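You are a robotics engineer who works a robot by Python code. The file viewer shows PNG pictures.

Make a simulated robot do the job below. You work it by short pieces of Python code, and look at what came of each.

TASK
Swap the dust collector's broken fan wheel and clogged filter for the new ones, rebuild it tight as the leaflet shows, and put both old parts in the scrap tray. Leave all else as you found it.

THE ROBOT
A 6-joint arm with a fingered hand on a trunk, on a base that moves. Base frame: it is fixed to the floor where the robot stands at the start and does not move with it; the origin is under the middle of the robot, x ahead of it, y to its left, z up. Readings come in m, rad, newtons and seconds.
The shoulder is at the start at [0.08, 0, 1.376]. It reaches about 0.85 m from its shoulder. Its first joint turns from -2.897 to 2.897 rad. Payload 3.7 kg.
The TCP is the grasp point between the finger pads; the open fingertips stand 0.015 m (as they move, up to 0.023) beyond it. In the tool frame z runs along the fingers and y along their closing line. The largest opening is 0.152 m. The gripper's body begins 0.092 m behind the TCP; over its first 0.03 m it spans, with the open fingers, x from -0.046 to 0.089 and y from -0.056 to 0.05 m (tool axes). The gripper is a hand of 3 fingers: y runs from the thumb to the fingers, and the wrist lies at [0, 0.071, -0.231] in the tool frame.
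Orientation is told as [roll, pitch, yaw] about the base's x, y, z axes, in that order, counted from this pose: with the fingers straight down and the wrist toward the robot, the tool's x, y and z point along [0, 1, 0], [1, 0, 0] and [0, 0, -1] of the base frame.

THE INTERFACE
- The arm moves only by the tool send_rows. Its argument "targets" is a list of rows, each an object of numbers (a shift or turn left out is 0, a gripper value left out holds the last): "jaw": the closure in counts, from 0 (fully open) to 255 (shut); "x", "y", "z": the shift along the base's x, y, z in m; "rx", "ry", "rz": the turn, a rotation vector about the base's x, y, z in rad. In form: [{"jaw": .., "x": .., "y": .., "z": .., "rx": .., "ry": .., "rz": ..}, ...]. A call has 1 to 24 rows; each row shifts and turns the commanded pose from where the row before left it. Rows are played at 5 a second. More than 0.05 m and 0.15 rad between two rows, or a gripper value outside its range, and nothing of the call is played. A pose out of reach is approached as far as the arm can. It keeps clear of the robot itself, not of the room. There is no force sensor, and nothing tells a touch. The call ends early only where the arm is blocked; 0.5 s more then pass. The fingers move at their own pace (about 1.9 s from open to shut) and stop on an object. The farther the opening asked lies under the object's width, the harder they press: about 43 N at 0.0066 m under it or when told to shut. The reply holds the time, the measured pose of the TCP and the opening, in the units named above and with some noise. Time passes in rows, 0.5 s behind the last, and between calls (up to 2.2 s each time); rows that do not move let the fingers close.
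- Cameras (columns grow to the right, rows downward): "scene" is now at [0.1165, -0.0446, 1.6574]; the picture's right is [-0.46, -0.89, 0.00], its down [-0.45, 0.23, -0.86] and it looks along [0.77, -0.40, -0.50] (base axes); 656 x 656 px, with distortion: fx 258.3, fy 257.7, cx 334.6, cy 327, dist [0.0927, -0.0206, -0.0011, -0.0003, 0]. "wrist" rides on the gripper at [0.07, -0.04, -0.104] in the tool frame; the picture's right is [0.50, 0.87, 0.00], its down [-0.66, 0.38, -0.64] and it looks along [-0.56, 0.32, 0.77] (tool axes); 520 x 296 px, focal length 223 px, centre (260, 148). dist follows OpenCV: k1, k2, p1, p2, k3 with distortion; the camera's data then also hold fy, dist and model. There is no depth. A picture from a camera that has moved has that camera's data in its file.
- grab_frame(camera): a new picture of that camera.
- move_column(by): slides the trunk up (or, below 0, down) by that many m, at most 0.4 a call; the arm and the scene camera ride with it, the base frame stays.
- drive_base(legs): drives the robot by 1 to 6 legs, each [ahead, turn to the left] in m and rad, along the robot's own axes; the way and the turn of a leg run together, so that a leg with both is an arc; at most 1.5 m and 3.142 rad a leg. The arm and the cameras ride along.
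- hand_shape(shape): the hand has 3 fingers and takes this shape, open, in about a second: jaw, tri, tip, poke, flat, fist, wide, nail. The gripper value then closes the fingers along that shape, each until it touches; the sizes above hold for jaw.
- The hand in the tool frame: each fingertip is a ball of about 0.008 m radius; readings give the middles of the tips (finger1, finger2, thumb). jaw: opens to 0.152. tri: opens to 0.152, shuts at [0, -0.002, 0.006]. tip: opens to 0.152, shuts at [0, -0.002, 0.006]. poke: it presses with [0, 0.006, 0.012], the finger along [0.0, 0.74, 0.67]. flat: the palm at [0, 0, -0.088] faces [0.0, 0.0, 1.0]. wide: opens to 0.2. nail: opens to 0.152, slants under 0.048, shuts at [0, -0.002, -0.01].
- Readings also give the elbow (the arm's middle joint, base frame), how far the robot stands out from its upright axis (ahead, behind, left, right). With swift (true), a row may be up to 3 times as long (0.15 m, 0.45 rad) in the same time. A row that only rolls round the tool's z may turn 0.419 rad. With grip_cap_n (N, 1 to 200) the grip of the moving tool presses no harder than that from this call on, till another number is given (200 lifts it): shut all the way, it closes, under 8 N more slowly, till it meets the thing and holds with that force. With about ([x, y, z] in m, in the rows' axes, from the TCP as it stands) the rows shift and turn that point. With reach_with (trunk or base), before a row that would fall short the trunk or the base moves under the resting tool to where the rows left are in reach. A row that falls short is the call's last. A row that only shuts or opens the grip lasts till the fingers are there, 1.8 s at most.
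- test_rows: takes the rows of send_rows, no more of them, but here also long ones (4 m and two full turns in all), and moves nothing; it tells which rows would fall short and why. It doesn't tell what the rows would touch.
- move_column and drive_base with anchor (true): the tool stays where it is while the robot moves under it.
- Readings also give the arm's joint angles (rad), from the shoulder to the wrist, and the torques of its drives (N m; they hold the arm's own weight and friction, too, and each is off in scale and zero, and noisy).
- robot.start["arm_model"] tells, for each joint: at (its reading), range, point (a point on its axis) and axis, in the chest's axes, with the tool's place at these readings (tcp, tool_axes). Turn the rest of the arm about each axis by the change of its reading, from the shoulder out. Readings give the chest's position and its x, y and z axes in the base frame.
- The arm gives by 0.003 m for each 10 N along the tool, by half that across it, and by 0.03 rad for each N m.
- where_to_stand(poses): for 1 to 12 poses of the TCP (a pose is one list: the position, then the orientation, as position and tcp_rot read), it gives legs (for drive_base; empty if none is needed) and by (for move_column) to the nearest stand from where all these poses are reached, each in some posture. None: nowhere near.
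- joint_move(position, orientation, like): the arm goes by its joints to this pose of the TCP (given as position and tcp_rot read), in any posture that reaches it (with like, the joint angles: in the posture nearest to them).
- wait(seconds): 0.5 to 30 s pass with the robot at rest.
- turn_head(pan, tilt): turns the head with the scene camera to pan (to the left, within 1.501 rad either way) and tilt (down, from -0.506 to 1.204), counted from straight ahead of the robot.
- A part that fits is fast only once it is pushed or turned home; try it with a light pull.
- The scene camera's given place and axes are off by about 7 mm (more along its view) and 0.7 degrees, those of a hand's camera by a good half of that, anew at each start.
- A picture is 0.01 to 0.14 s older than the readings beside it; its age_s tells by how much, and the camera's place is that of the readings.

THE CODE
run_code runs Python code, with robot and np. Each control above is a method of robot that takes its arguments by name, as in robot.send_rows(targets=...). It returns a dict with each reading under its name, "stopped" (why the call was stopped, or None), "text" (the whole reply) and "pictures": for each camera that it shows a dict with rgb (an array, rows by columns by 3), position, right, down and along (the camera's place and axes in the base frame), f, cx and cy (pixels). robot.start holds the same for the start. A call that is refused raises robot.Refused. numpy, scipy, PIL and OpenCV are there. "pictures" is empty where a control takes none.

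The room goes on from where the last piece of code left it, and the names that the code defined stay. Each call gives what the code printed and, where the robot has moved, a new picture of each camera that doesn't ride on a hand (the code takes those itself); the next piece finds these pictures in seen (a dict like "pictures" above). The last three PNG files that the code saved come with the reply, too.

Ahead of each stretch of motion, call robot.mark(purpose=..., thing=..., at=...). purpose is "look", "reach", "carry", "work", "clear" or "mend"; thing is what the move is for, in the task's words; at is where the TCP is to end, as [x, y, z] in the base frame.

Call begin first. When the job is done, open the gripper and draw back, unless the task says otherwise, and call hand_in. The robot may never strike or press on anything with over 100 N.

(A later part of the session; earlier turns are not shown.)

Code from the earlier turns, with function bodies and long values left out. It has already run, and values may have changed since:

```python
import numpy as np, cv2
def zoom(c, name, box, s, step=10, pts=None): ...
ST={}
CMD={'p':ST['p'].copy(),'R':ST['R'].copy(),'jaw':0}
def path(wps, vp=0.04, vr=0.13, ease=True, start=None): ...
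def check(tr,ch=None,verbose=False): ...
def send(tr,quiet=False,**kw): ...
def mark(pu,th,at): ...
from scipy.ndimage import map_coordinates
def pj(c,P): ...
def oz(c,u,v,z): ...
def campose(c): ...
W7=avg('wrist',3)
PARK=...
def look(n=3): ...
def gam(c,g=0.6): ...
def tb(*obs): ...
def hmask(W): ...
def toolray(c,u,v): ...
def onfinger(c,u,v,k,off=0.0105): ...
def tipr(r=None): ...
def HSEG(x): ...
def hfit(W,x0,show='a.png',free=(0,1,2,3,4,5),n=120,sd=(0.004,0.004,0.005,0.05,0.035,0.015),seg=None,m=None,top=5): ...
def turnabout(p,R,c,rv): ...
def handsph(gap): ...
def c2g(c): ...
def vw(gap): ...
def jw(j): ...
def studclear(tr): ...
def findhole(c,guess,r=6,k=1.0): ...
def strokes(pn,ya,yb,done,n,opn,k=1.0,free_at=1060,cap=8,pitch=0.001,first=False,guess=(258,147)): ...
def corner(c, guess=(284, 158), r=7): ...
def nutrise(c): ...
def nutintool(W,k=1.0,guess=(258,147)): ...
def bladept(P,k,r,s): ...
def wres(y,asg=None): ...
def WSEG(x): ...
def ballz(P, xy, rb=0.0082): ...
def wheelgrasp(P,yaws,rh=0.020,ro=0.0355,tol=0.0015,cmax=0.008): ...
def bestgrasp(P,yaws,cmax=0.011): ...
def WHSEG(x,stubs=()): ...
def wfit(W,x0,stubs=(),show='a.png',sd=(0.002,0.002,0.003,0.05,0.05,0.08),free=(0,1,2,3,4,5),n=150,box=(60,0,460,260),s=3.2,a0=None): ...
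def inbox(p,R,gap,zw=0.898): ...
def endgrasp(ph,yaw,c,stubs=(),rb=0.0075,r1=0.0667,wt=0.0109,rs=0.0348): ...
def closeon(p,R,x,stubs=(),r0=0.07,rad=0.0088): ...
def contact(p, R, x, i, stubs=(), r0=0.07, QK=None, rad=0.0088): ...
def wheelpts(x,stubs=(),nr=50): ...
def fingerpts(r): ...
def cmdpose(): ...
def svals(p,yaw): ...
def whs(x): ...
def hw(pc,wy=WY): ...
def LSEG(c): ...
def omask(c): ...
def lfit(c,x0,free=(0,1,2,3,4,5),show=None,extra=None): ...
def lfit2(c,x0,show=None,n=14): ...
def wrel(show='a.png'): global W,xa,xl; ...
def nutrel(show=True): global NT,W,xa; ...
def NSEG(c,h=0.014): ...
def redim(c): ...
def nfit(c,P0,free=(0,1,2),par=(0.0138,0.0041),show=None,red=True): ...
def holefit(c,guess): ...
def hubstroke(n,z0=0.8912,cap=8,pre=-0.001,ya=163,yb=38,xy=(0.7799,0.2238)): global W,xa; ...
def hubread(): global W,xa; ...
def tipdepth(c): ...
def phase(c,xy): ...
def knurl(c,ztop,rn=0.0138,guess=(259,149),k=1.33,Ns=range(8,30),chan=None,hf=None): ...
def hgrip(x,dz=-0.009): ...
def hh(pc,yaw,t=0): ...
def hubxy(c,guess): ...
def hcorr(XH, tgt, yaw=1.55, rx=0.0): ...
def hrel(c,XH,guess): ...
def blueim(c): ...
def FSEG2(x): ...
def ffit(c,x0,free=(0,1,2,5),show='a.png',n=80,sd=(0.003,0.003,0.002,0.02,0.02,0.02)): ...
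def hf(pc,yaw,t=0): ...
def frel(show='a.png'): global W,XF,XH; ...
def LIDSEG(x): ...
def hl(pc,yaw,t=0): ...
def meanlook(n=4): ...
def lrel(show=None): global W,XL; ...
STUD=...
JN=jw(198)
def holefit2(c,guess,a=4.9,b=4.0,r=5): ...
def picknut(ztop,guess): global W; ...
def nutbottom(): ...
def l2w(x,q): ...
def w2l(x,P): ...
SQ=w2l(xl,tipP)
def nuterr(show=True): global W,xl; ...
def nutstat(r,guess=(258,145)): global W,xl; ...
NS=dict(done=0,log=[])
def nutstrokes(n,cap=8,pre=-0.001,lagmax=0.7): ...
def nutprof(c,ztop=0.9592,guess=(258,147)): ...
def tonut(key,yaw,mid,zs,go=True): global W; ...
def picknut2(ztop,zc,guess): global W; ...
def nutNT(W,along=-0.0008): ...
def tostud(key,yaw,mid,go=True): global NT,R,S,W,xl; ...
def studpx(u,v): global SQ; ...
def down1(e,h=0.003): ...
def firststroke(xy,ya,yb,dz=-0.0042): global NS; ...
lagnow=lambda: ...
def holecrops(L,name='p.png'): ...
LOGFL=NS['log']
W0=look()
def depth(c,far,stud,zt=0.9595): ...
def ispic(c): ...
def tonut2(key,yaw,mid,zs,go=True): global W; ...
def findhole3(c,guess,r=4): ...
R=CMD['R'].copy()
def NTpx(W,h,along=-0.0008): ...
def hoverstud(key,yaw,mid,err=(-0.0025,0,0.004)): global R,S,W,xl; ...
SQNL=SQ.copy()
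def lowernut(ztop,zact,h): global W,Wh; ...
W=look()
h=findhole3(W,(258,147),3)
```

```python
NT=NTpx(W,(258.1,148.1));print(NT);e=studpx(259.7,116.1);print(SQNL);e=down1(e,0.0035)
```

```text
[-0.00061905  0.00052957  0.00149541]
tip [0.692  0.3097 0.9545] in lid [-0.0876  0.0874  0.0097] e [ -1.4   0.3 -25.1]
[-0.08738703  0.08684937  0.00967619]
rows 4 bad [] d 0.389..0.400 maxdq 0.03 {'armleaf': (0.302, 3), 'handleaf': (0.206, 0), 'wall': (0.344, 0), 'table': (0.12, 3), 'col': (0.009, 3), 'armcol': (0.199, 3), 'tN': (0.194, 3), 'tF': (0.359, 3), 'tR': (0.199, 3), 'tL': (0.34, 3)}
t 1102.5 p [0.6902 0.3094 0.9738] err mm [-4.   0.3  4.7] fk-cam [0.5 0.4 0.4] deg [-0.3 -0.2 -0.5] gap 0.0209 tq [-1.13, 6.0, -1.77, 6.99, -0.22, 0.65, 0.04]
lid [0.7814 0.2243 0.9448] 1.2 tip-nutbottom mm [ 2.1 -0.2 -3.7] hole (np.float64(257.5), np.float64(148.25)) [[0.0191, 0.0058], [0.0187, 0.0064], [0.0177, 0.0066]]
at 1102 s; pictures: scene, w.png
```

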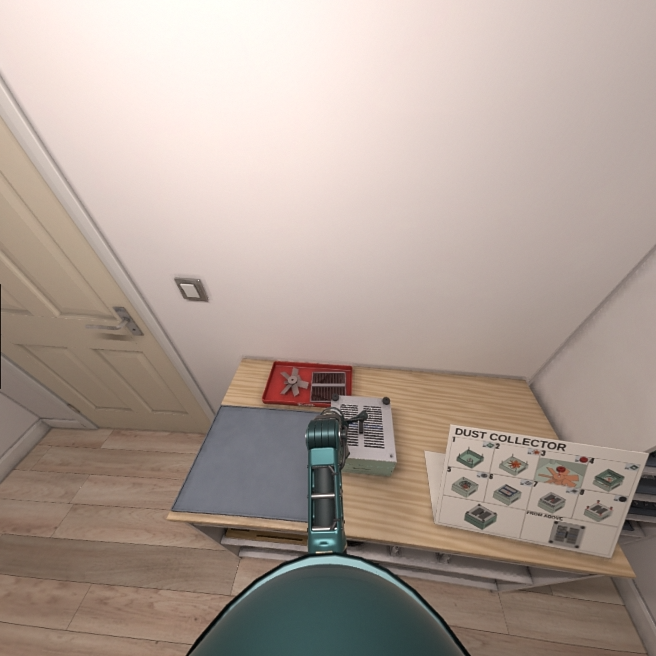

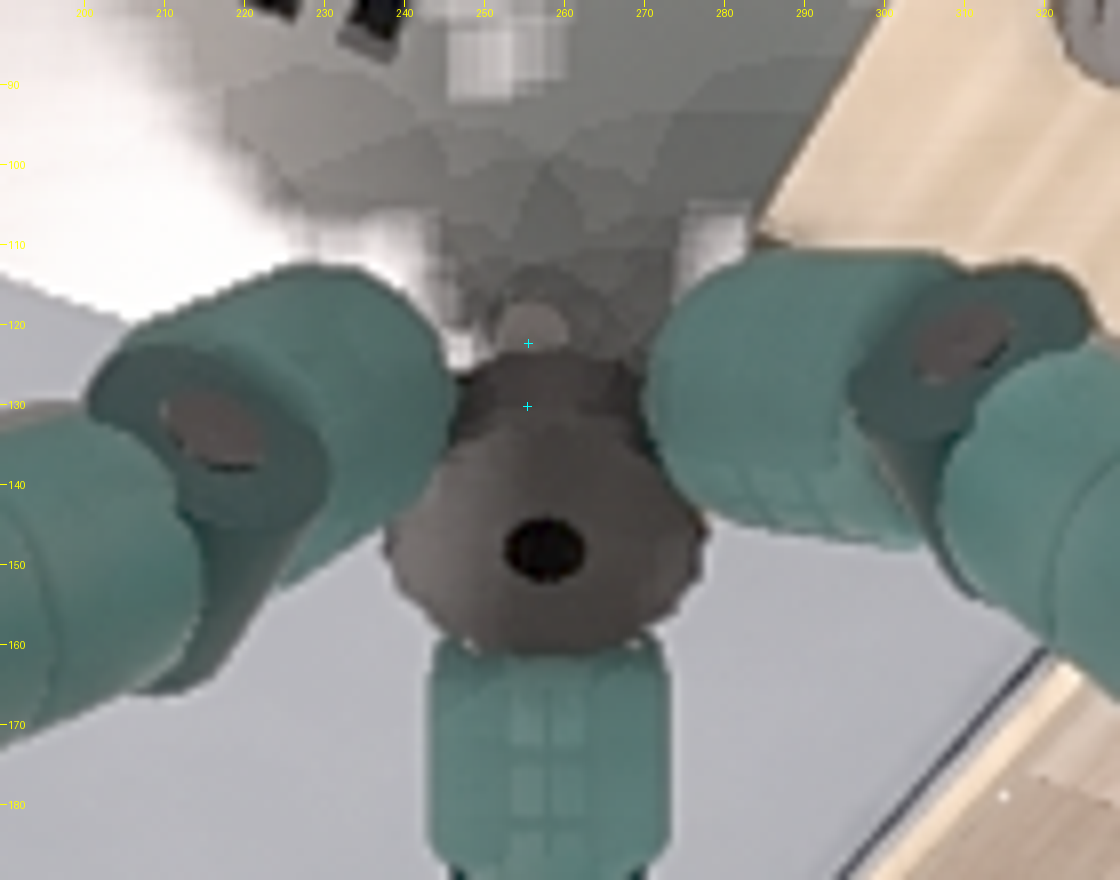

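```python
p1=CMD['p']+[e[0]*0.85,e[1],-0.003]
send([(p1+[0,0,0.0015],R,255),(p1,R,255)],grip_cap_n=8);e=nuterr()
if np.linalg.norm(e[:2])<0.0015:
    p1=CMD['p']+[e[0]*0.8,e[1]*0.8,0];send([(p1+[0,0,-0.0005],R,255),(p1+[0,0,-0.0025],R,255),(p1+[0,0,e[2]-0.004],R,255)],grip_cap_n=8);e=nuterr()
```

```text
t 1103.4 p [0.6921 0.3092 0.9714] err mm [-4.   0.3  5.2] fk-cam [ 0.6  0.1 -0.1] deg [-0.2 -0.3 -0.4] gap 0.021 tq [-1.14, 5.41, -1.79, 6.75, -0.25, 0.63, 0.01]
lid [0.7808 0.2235 0.9447] 1.33 tip-nutbottom mm [-0.5 -1.  -1.4] hole (np.float64(257.5), np.float64(148.0)) [[0.0191, 0.0058], [0.0187, 0.0064], [0.0177, 0.0066]]
t 1104.5 p [0.6924 0.3079 0.9647] err mm [-3.3 -0.3  3.9] fk-cam [-1.7 -0.1 -0.2] deg [-0.2 -0.1 -0.5] gap 0.0208 tq [-1.27, 5.76, -1.94, 6.8, -0.13, 0.46, 0.08]
lid [0.7815 0.2242 0.9449] 1.14 tip-nutbottom mm [0.2 1.3 5.5] hole (np.float64(257.5), np.float64(147.5)) [[0.0191, 0.0058], [0.0187, 0.0064], [0.0177, 0.0066]]
at 1104 s; pictures: scene, w.png
```

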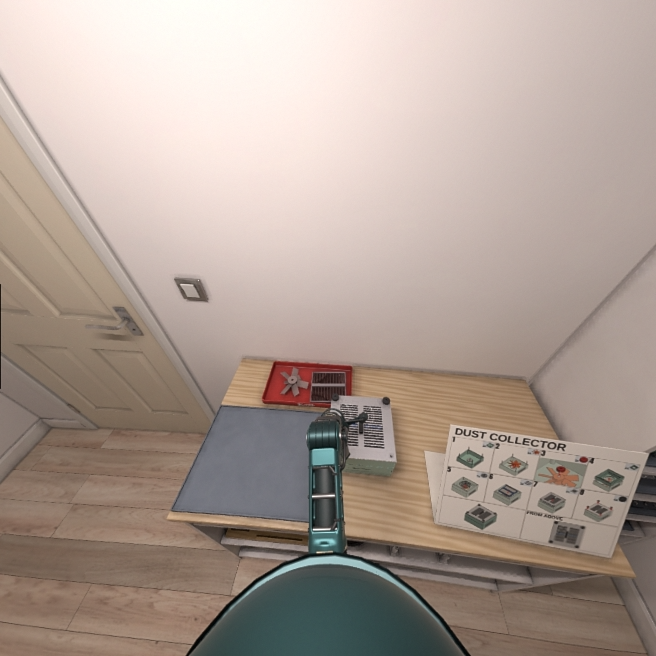

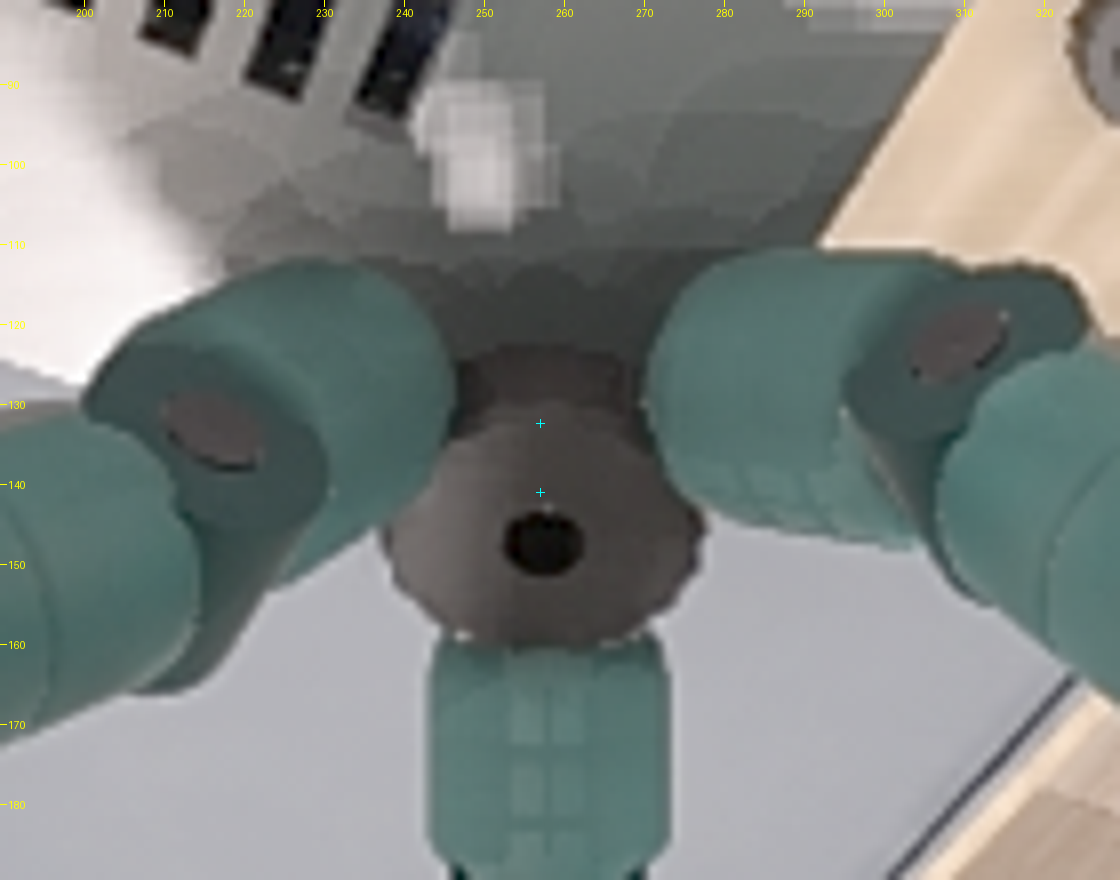

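```python
firststroke((0.6951,0.3090),176,92,dz=-0.003);NS['z0']=0.9555
if abs(lagnow())<0.8: nutstrokes(3,lagmax=0.9)
```

```text
rows 9 bad [] d 0.408..0.470 maxdq 0.27 {'armleaf': (0.298, 0), 'handleaf': (0.197, 3), 'wall': (0.344, 0), 'table': (0.108, 1), 'col': (-0.003, 1), 'armcol': (0.174, 8), 'tN': (0.186, 1), 'tF': (0.353, 0), 'tR': (0.191, 1), 'tL': (0.317, 6)}
84 t 1106.8 err [-3.1 -1.   5.7] tcp-stud [-0.9  0.2] lag -0.4 gap 0.021 hole [258.  148.2] top-lid 17.6 1.2 lid [0.7826 0.2226 0.9446] 1.4 tq 8.18 4.98 [0.0191, 0.0187, 0.0177]
168 t 1111.8 err [-2.5 -0.8  4.6] tcp-stud [-0.3  0.1] lag -0.3 gap 0.0217 hole [258.2 146.2] top-lid 17.5 0.7 lid [0.7827 0.2229 0.9445] 1.4 tq 7.31 4.81 [0.0191, 0.0181, 0.0177]
252 t 1116.9 err [-1.8 -0.8  4.8] tcp-stud [ 0.5 -0.1] lag -0.5 gap 0.0214 hole [259.  145.5] top-lid 16.7 0.6 lid [0.7827 0.2232 0.9453] 1.5 tq 8.09 5.13 [0.0181, 0.0181, 0.0176]
336 t 1121.9 err [-1.5 -0.7  5.2] tcp-stud [1.  0.5] lag -0.7 gap 0.0208 hole [259. 145.] top-lid 17.2 1.0 lid [0.7824 0.2227 0.9454] 1.5 tq 7.17 5.09 [0.0181, 0.0172, 0.0176]
at 1122 s; pictures: scene, a.png, w.png
```

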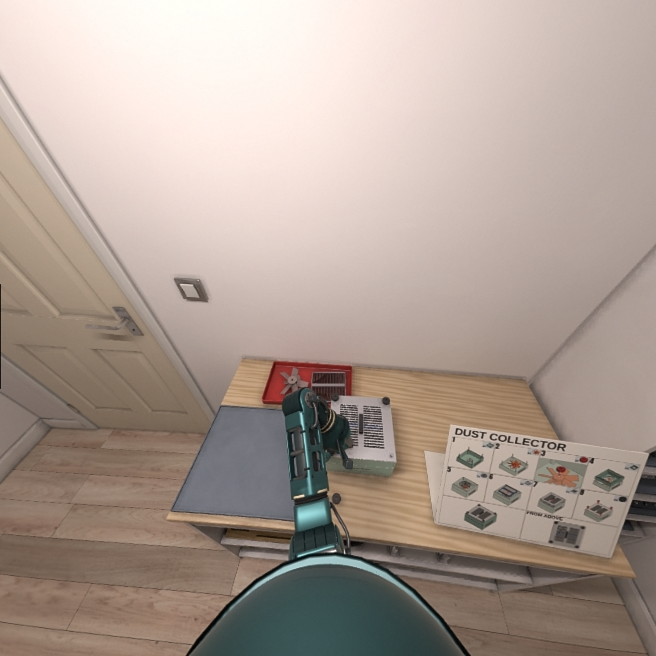

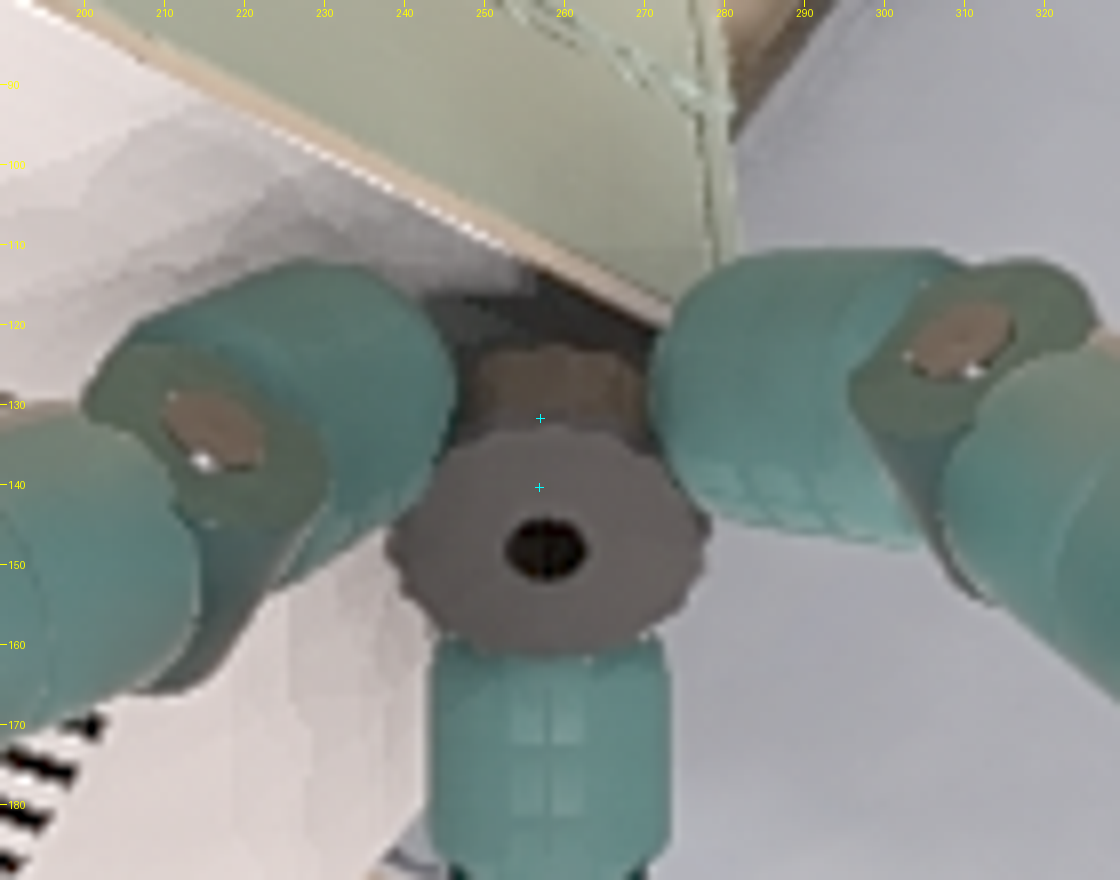

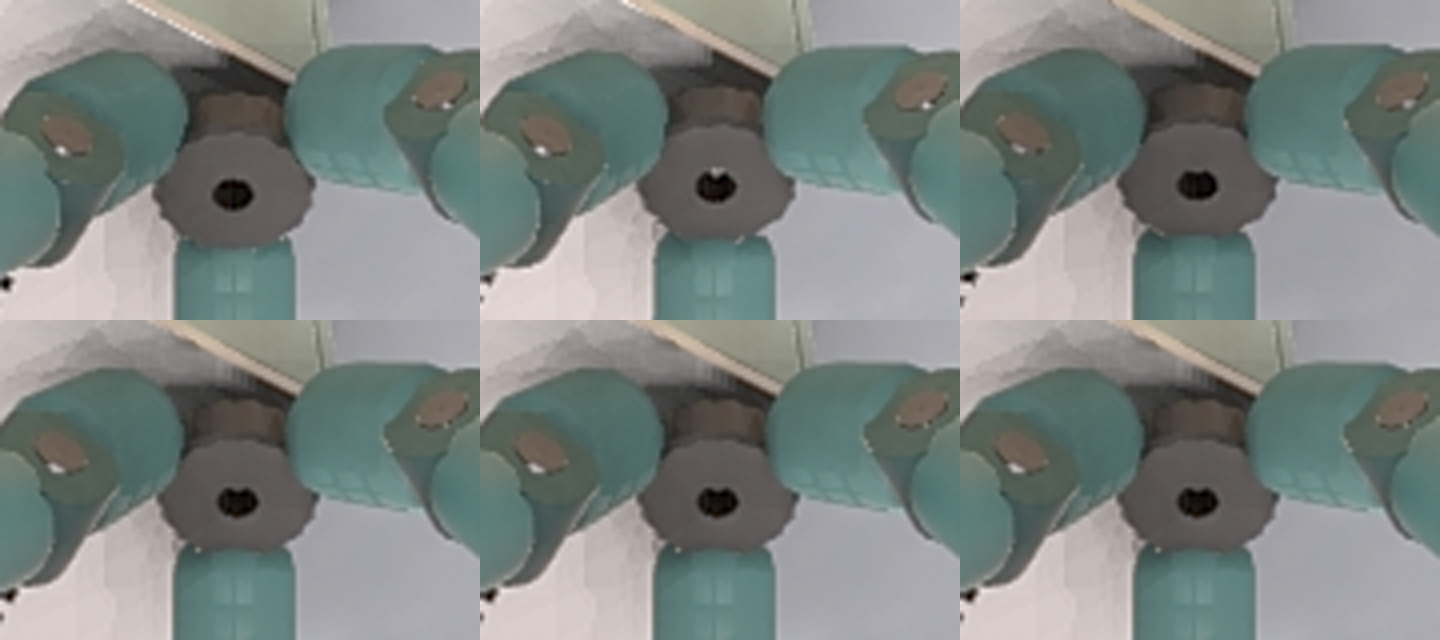

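```python
NS['z0']=0.9545;NS['xy']=(0.6944,0.3088);nutstrokes(8,lagmax=1.0);holecrops(NS['log'][-12:])
```

```text
420 t 1127.4 err [-3.  -1.8  5. ] tcp-stud [-1.6  0.7] lag -0.6 gap 0.0209 hole [256.5 147.8] top-lid 17.2 0.9 lid [0.7826 0.221  0.944 ] 1.3 tq 6.32 4.56 [0.0166, 0.0187, 0.0176]
504 t 1132.9 err [-2.7  0.3  3.9] tcp-stud [-1.9  0.9] lag -0.2 gap 0.0228 hole [255.5 148.5] top-lid 16.6 0.4 lid [0.7833 0.223  0.944 ] 1.4 tq 7.94 5.19 [0.0166, 0.0187, 0.0187]
588 t 1138.3 err [-2.   0.9  4.2] tcp-stud [-0.4  1.7] lag -0.5 gap 0.0232 hole [255.8 146.8] top-lid 16.2 0.5 lid [0.7824 0.2226 0.9446] 1.3 tq 8.43 5.44 [0.0175, 0.0178, 0.0182]
672 t 1143.8 err [-2.2 -0.2  5.1] tcp-stud [-0.4  0.5] lag -0.6 gap 0.0232 hole [257. 146.] top-lid 15.6 0.1 lid [0.7822 0.2228 0.9444] 1.3 tq 5.87 4.61 [0.0175, 0.0179, 0.0178]
756 t 1149.2 err [-1.2  0.5  5.5] tcp-stud [0.  0.9] lag -0.7 gap 0.0191 hole [257.5 146. ] top-lid 15.5 0.8 lid [0.7826 0.223  0.9455] 1.2 tq 6.74 5.05 [0.0174, 0.0179, 0.019]
840 t 1154.7 err [-2.5  0.1  5.2] tcp-stud [-0.6  0.5] lag -0.3 gap 0.0187 hole [257. 146.] top-lid 15.0 0.3 lid [0.7822 0.2231 0.9444] 1.4 tq 8.57 5.39 [0.0174, 0.0179, 0.0163]
924 t 1160.0 err [-3.5 -0.4  4.9] tcp-stud [-0.9  0.3] lag -0.1 gap 0.0203 hole [257.2 147. ] top-lid 15.1 0.5 lid [0.7816 0.2229 0.9443] 1.4 tq 7.77 5.13 [0.0174, 0.019, 0.0183]
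1008 t 1165.1 err [-3.   0.8  3.9] tcp-stud [-1.7  1.4] lag -0.3 gap 0.019 hole [255. 148.] top-lid 15.4 0.4 lid [0.7828 0.223  0.9438] 1.4 tq 7.66 5.75 [0.0136, 0.0156, 0.0162]
at 1165 s; pictures: scene, w.png, p.png
```

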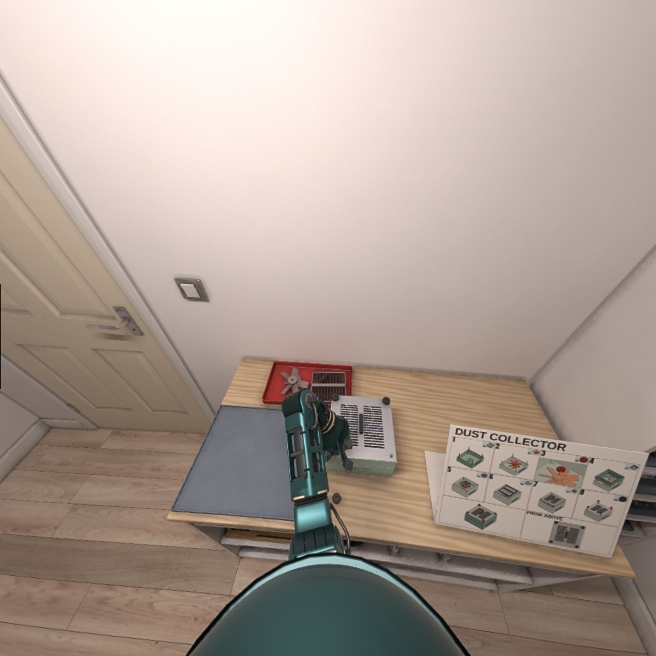

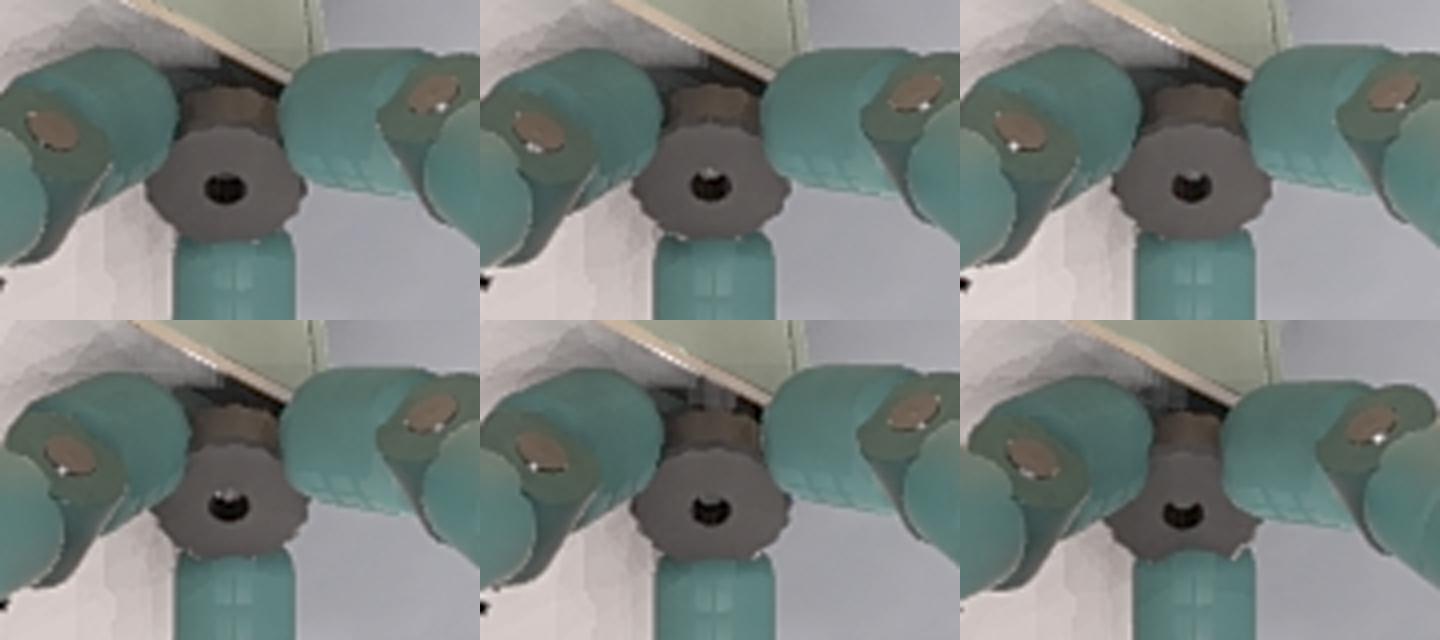

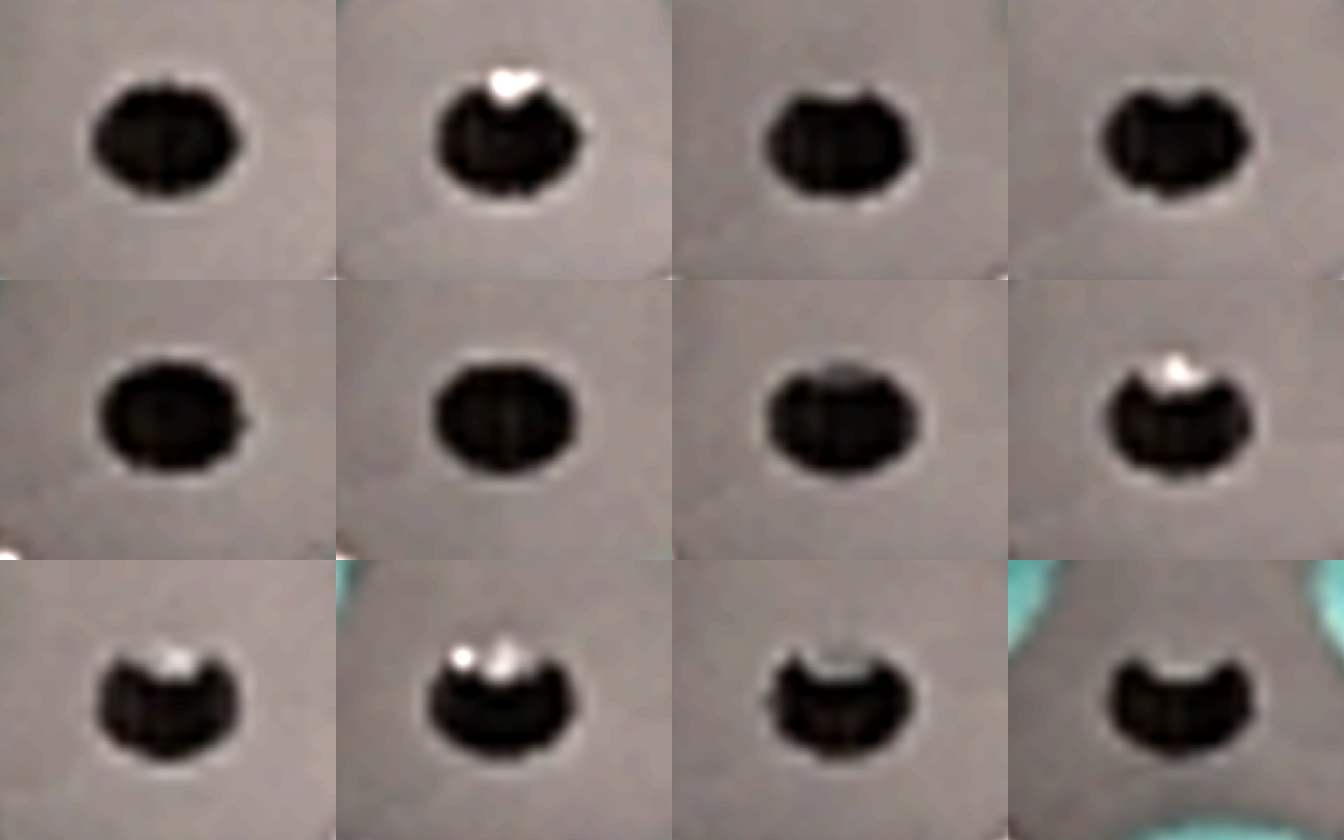

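```python
NS['xy']=(0.6948,0.3083);nutstrokes(1,cap=18,lagmax=0.9);print(ST['r']['joint torques'][6],ST['r']['fingertips']);holecrops(NS['log'][-6:]+[W0,W7])
```

```text
1092 t 1170.6 err [-2.8  0.4  5.2] tcp-stud [-0.4  0.4] lag -0.5 gap 0.0225 hole [257.5 147. ] top-lid 15.1 0.5 lid [0.7822 0.223  0.9449] 1.4 tq 8.22 5.41 [0.0171, 0.0181, 0.0173]
0.03 [[0.0153, 0.0077, 0.0053], [-0.0155, 0.0093, 0.0044], [0.0, -0.0173, 0.0044]]
at 1171 s; pictures: scene, w.png, p.png
```

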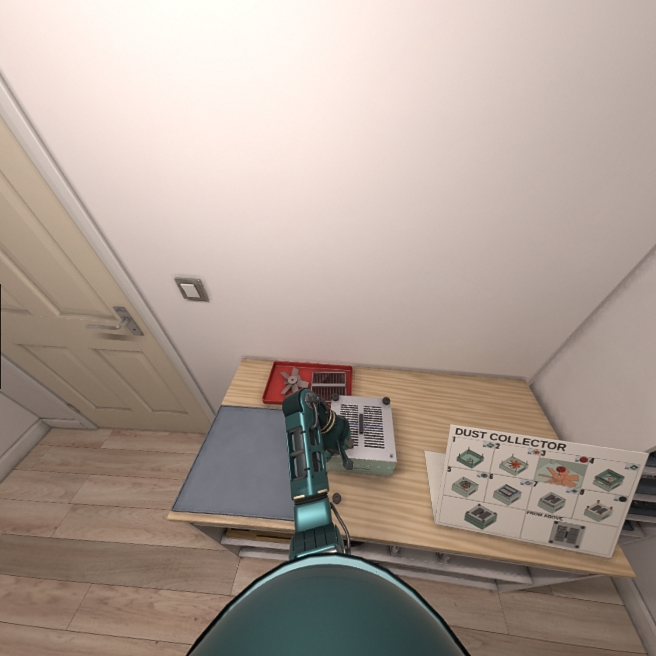

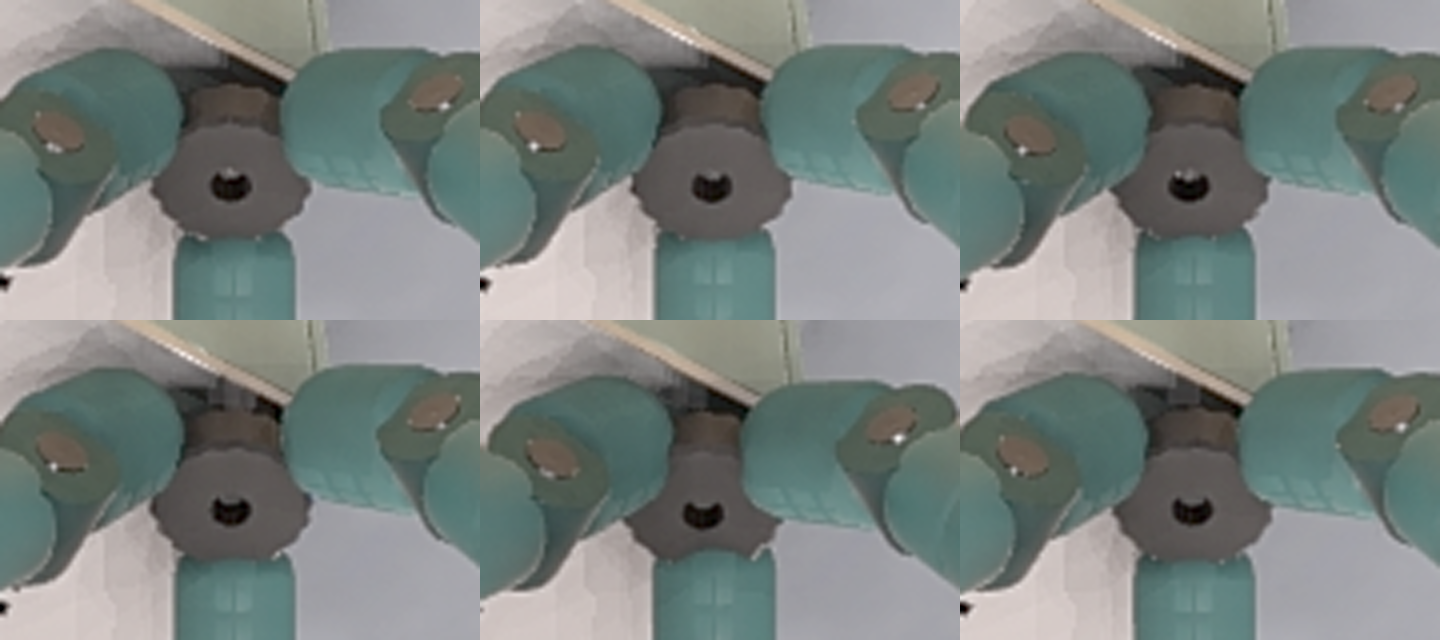

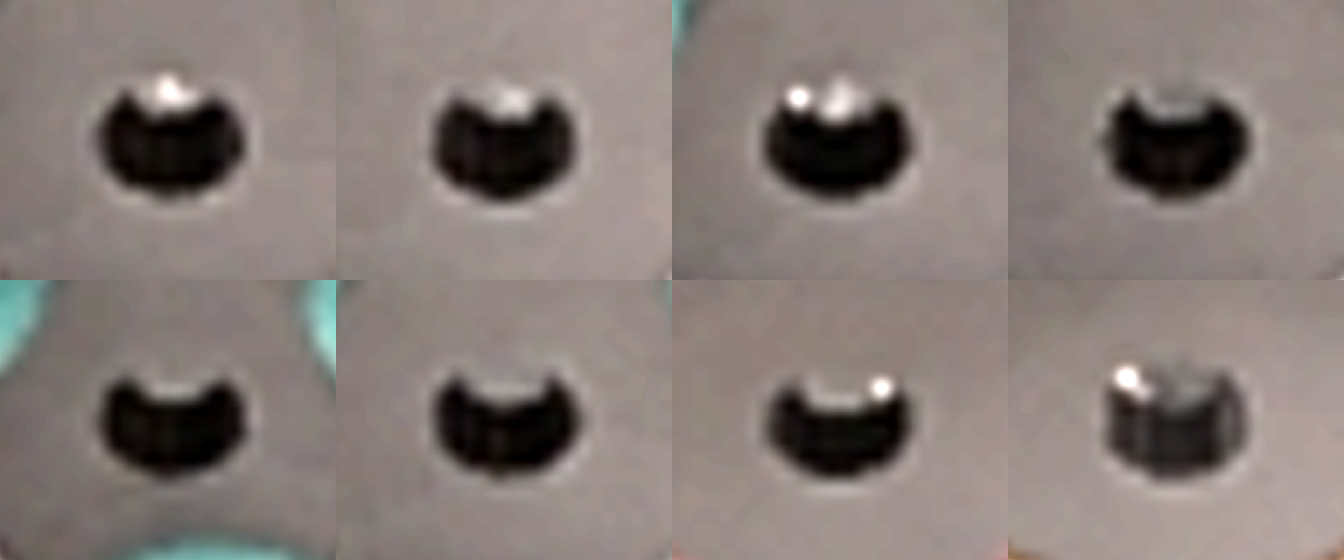

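```python
def outline(c,ztop=0.9592,guess=(257,147),h=None):
    h=h or findhole(c,guess,6);P=oz(c,h[0],h[1],ztop);an=np.radians(np.arange(0,360,1.));rr=np.arange(0.0095,0.0155,0.0001)
    X=P+np.stack([np.outer(rr,np.cos(an)),np.outer(rr,np.sin(an)),np.zeros((len(rr),len(an)))],-1)
    uv=np.array(pj(c,X.reshape(-1,3))).reshape(len(rr),len(an),2)
    I=np.stack([map_coordinates(c['rgb'][...,k].astype(np.float32),[uv[...,1],uv[...,0]],order=3) for k in range(3)],-1)
    return an,rr,I
for c,nm in ((W7,'W7'),(W0,'W0')):
    an,rr,I=outline(c);g=I.mean(2);a=g[:6].mean(0);b=g[-6:].mean(0);f=np.clip((b-g)/(b-a+1e-6),0,1).sum(0)*0.1;ok=(b-a>25)
    f0=f-np.array([np.median(f[ok&(np.abs((np.arange(360)-i+180)%360-180)<15)]) if ok[i] else 0 for i in range(360)])
    print(nm,ok.sum(),[(N,round(float(abs((f0*ok*np.exp(1j*N*an)).sum())/ok.sum()),3)) for N in range(12,27)])
```

```text
W7 207 [(12, 0.051), (13, 0.033), (14, 0.016), (15, 0.057), (16, 0.026), (17, 0.079), (18, 0.022), (19, 0.001), (20, 0.041), (21, 0.038), (22, 0.048), (23, 0.023), (24, 0.042), (25, 0.019), (26, 0.029)]
W0 48 [(12, 0.121), (13, 0.103), (14, 0.074), (15, 0.064), (16, 0.031), (17, 0.01), (18, 0.022), (19, 0.056), (20, 0.063), (21, 0.09), (22, 0.091), (23, 0.103), (24, 0.11), (25, 0.096), (26, 0.099)]
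at 1171 s; pictures: none, as the robot has not moved
```

```python
def edgeprof(c,ztop,h):
    an,rr,I=outline(c,ztop,h=h);g=I.mean(2);a=g[:6].mean(0);b=g[-6:].mean(0);f=np.clip((b-g)/(b-a+1e-6),0,1).sum(0)*0.1+9.5
    green=((I[...,1]-I[...,0])>8).any(0);p,Rr=campose(c);cd=np.degrees(np.arctan2(Rr[1,1],Rr[0,1]))+120;rel=np.abs((np.degrees(an)-cd+180)%360-180)
    return an,f,(np.abs(b-a)>20)&~green&(rel>72)
def phase(c,ztop,h,N):
    an,f,ok=edgeprof(c,ztop,h);A=[np.cos(N*an),np.sin(N*an)]
    from scipy.ndimage import label
    lb,n=label(ok)
    for i in range(1,n+1):
        m=(lb==i)*1.;x=(an-an[lb==i].mean());A+=[m,m*x]+([m*x*x,m*x**3] if m.sum()>90 else [])
    A=np.array(A).T[ok];s=np.linalg.lstsq(A,f[ok],rcond=None)[0];return round(float(np.degrees(np.arctan2(s[1],s[0]))/N%(360/N)),1),round(float(np.hypot(s[0],s[1])),2),int(ok.sum()),round(float((A@s-f[ok]).std()),2)
print([(N,phase(Wh,0.844,(257.3,125.0),N)) for N in range(14,25)])
```

```text
[(14, (22.0, 0.03, 211, 0.19)), (15, (1.0, 0.0, 211, 0.19)), (16, (15.9, 0.12, 211, 0.17)), (17, (20.0, 0.23, 211, 0.11)), (18, (3.9, 0.16, 211, 0.15)), (19, (2.2, 0.02, 211, 0.19)), (20, (4.7, 0.09, 211, 0.18)), (21, (10.7, 0.04, 211, 0.18)), (22, (1.9, 0.04, 211, 0.19)), (23, (14.1, 0.01, 211, 0.19)), (24, (2.7, 0.04, 211, 0.18))]
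at 1171 s; pictures: none, as the robot has not moved
```

```python
def phases(L):
    for i,c in enumerate(L):
        print(i,phase(c,0.9592,findhole(c,(257,147),6),17))
print('FL (a free 102 deg stroke shifts the phase by +3.9)');phases(LOGFL+[W0]);print('NL (+0.7)');phases(NS['log'])
```

```text
FL (a free 102 deg stroke shifts the phase by +3.9)
0 (5.9, 0.2, 27, 0.06)
1 (7.6, 2.66, 21, 0.09)
2 (7.7, 0.42, 28, 0.05)
3 (11.3, 0.38, 30, 0.13)
4 (5.4, 0.88, 28, 0.16)
5 (20.8, 0.43, 21, 0.06)
6 (8.0, 1.57, 23, 0.05)
7 (14.3, 0.33, 18, 0.05)
8 (0.6, 1.96, 18, 0.04)
9 (10.2, 1.38, 14, 0.05)
10 (1.1, 1.04, 29, 0.21)
11 (2.2, 0.84, 33, 0.31)
12 (15.8, 0.48, 24, 0.06)
13 (11.8, 1.11, 28, 0.22)
14 (7.5, 0.32, 50, 0.16)
NL (+0.7)
0 (6.9, 0.37, 112, 0.27)
1 (6.3, 0.27, 103, 0.21)
2 (3.2, 0.3, 104, 0.2)
3 (2.8, 0.21, 101, 0.29)
4 (16.5, 0.28, 108, 0.36)
5 (16.9, 0.41, 112, 0.32)
6 (14.3, 0.43, 102, 0.4)
7 (11.2, 0.43, 103, 0.23)
8 (9.0, 0.49, 104, 0.39)
9 (10.3, 0.12, 93, 0.38)
10 (8.0, 0.24, 111, 0.43)
11 (14.1, 0.24, 75, 0.32)
12 (9.2, 0.3, 96, 0.37)
at 1171 s; pictures: none, as the robot has not moved
```

```python
for k in range(2):
    nutstrokes(1,cap=18,lagmax=1.5);print(ST['r']['joint torques'][6],ST['r']['fingertips'])
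    if lagnow()>0.1: break
holecrops(NS['log'][-6:]+[W0,W7])
```

```text
1176 t 1178.0 err [-1.7 -0.6  4.9] tcp-stud [ 0.6 -0.1] lag -0.5 gap 0.0191 hole [259.5 146.5] top-lid 15.0 1.0 lid [0.7823 0.2227 0.9446] 1.5 tq 7.43 5.33 [0.0158, 0.0152, 0.0149]
-0.34 [[0.0139, 0.0075, 0.0034], [-0.0136, 0.0067, 0.0051], [0.0008, -0.0149, 0.0049]]
1260 t 1183.4 err [-4.1 -0.1  5.3] tcp-stud [-1.7  0.5] lag 0.1 gap 0.021 hole [256.5 148. ] top-lid 15.0 0.7 lid [0.7823 0.2226 0.9442] 1.5 tq 9.73 6.04 [0.0166, 0.0184, 0.017]
0.48 [[0.0146, 0.0079, 0.0048], [-0.0163, 0.0085, 0.0059], [0.0, -0.017, 0.0056]]
at 1183 s; pictures: scene, w.png, p.png
```

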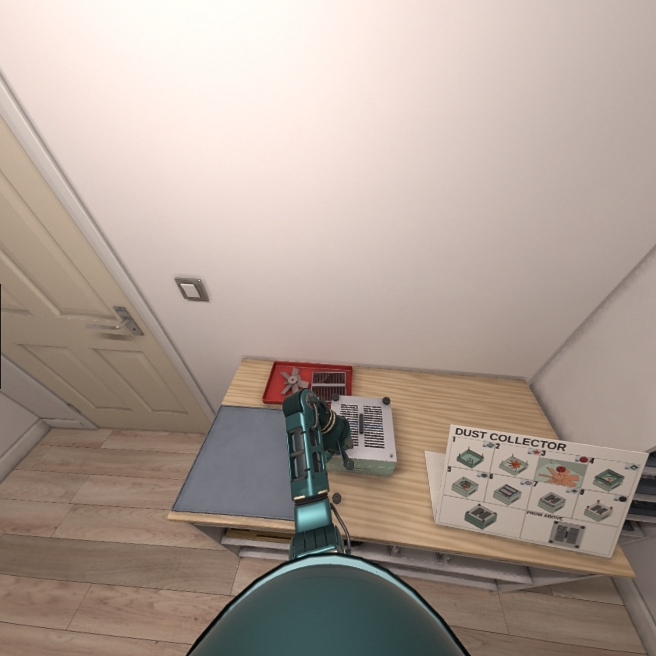

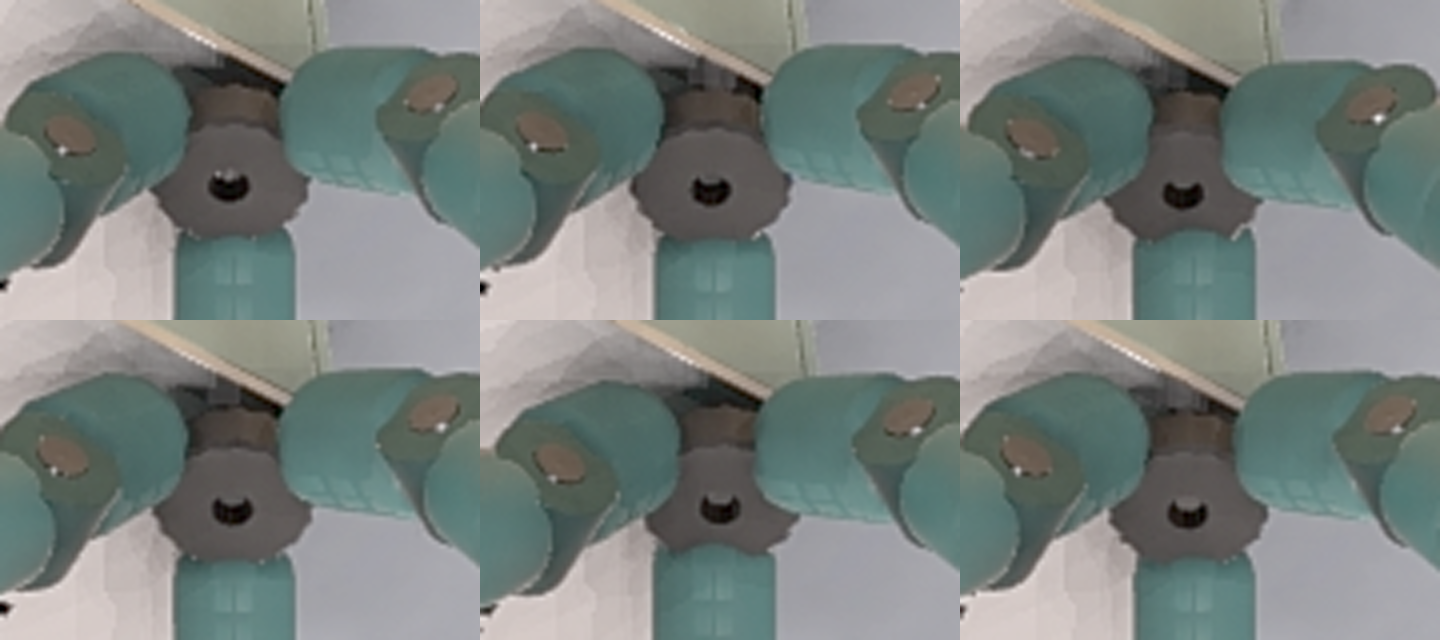

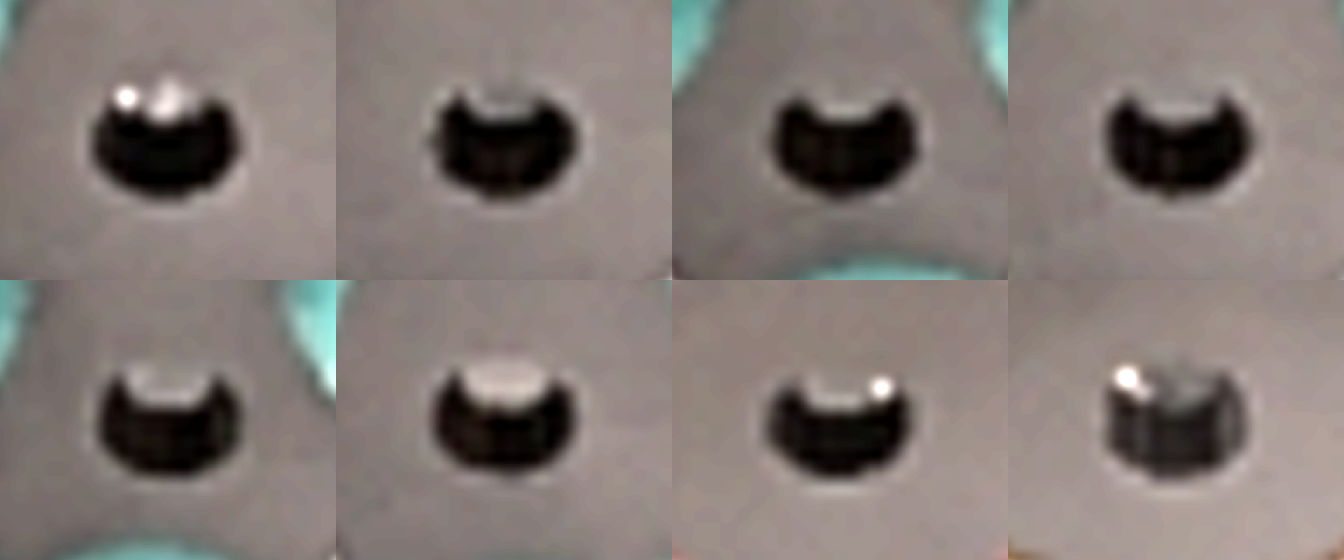

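```python
nutstrokes(1,cap=21,lagmax=1.5);print(ST['r']['joint torques'][6],ST['r']['fingertips']);holecrops(NS['log'][-6:]+[W0,W7]);LOGNL=NS['log']
```

```text
1344 t 1188.4 err [-4.  -1.3  5.6] tcp-stud [-1.6 -1.1] lag 0.4 gap 0.022 hole [258.5 149.8] top-lid 14.8 0.6 lid [0.7824 0.2231 0.9454] 1.5 tq 8.9 6.63 [0.0166, 0.0194, 0.0145]
0.62 [[0.0146, 0.0079, 0.0048], [-0.0167, 0.0099, 0.0063], [0.0001, -0.0145, 0.0054]]
at 1188 s; pictures: scene, w.png, p.png
```

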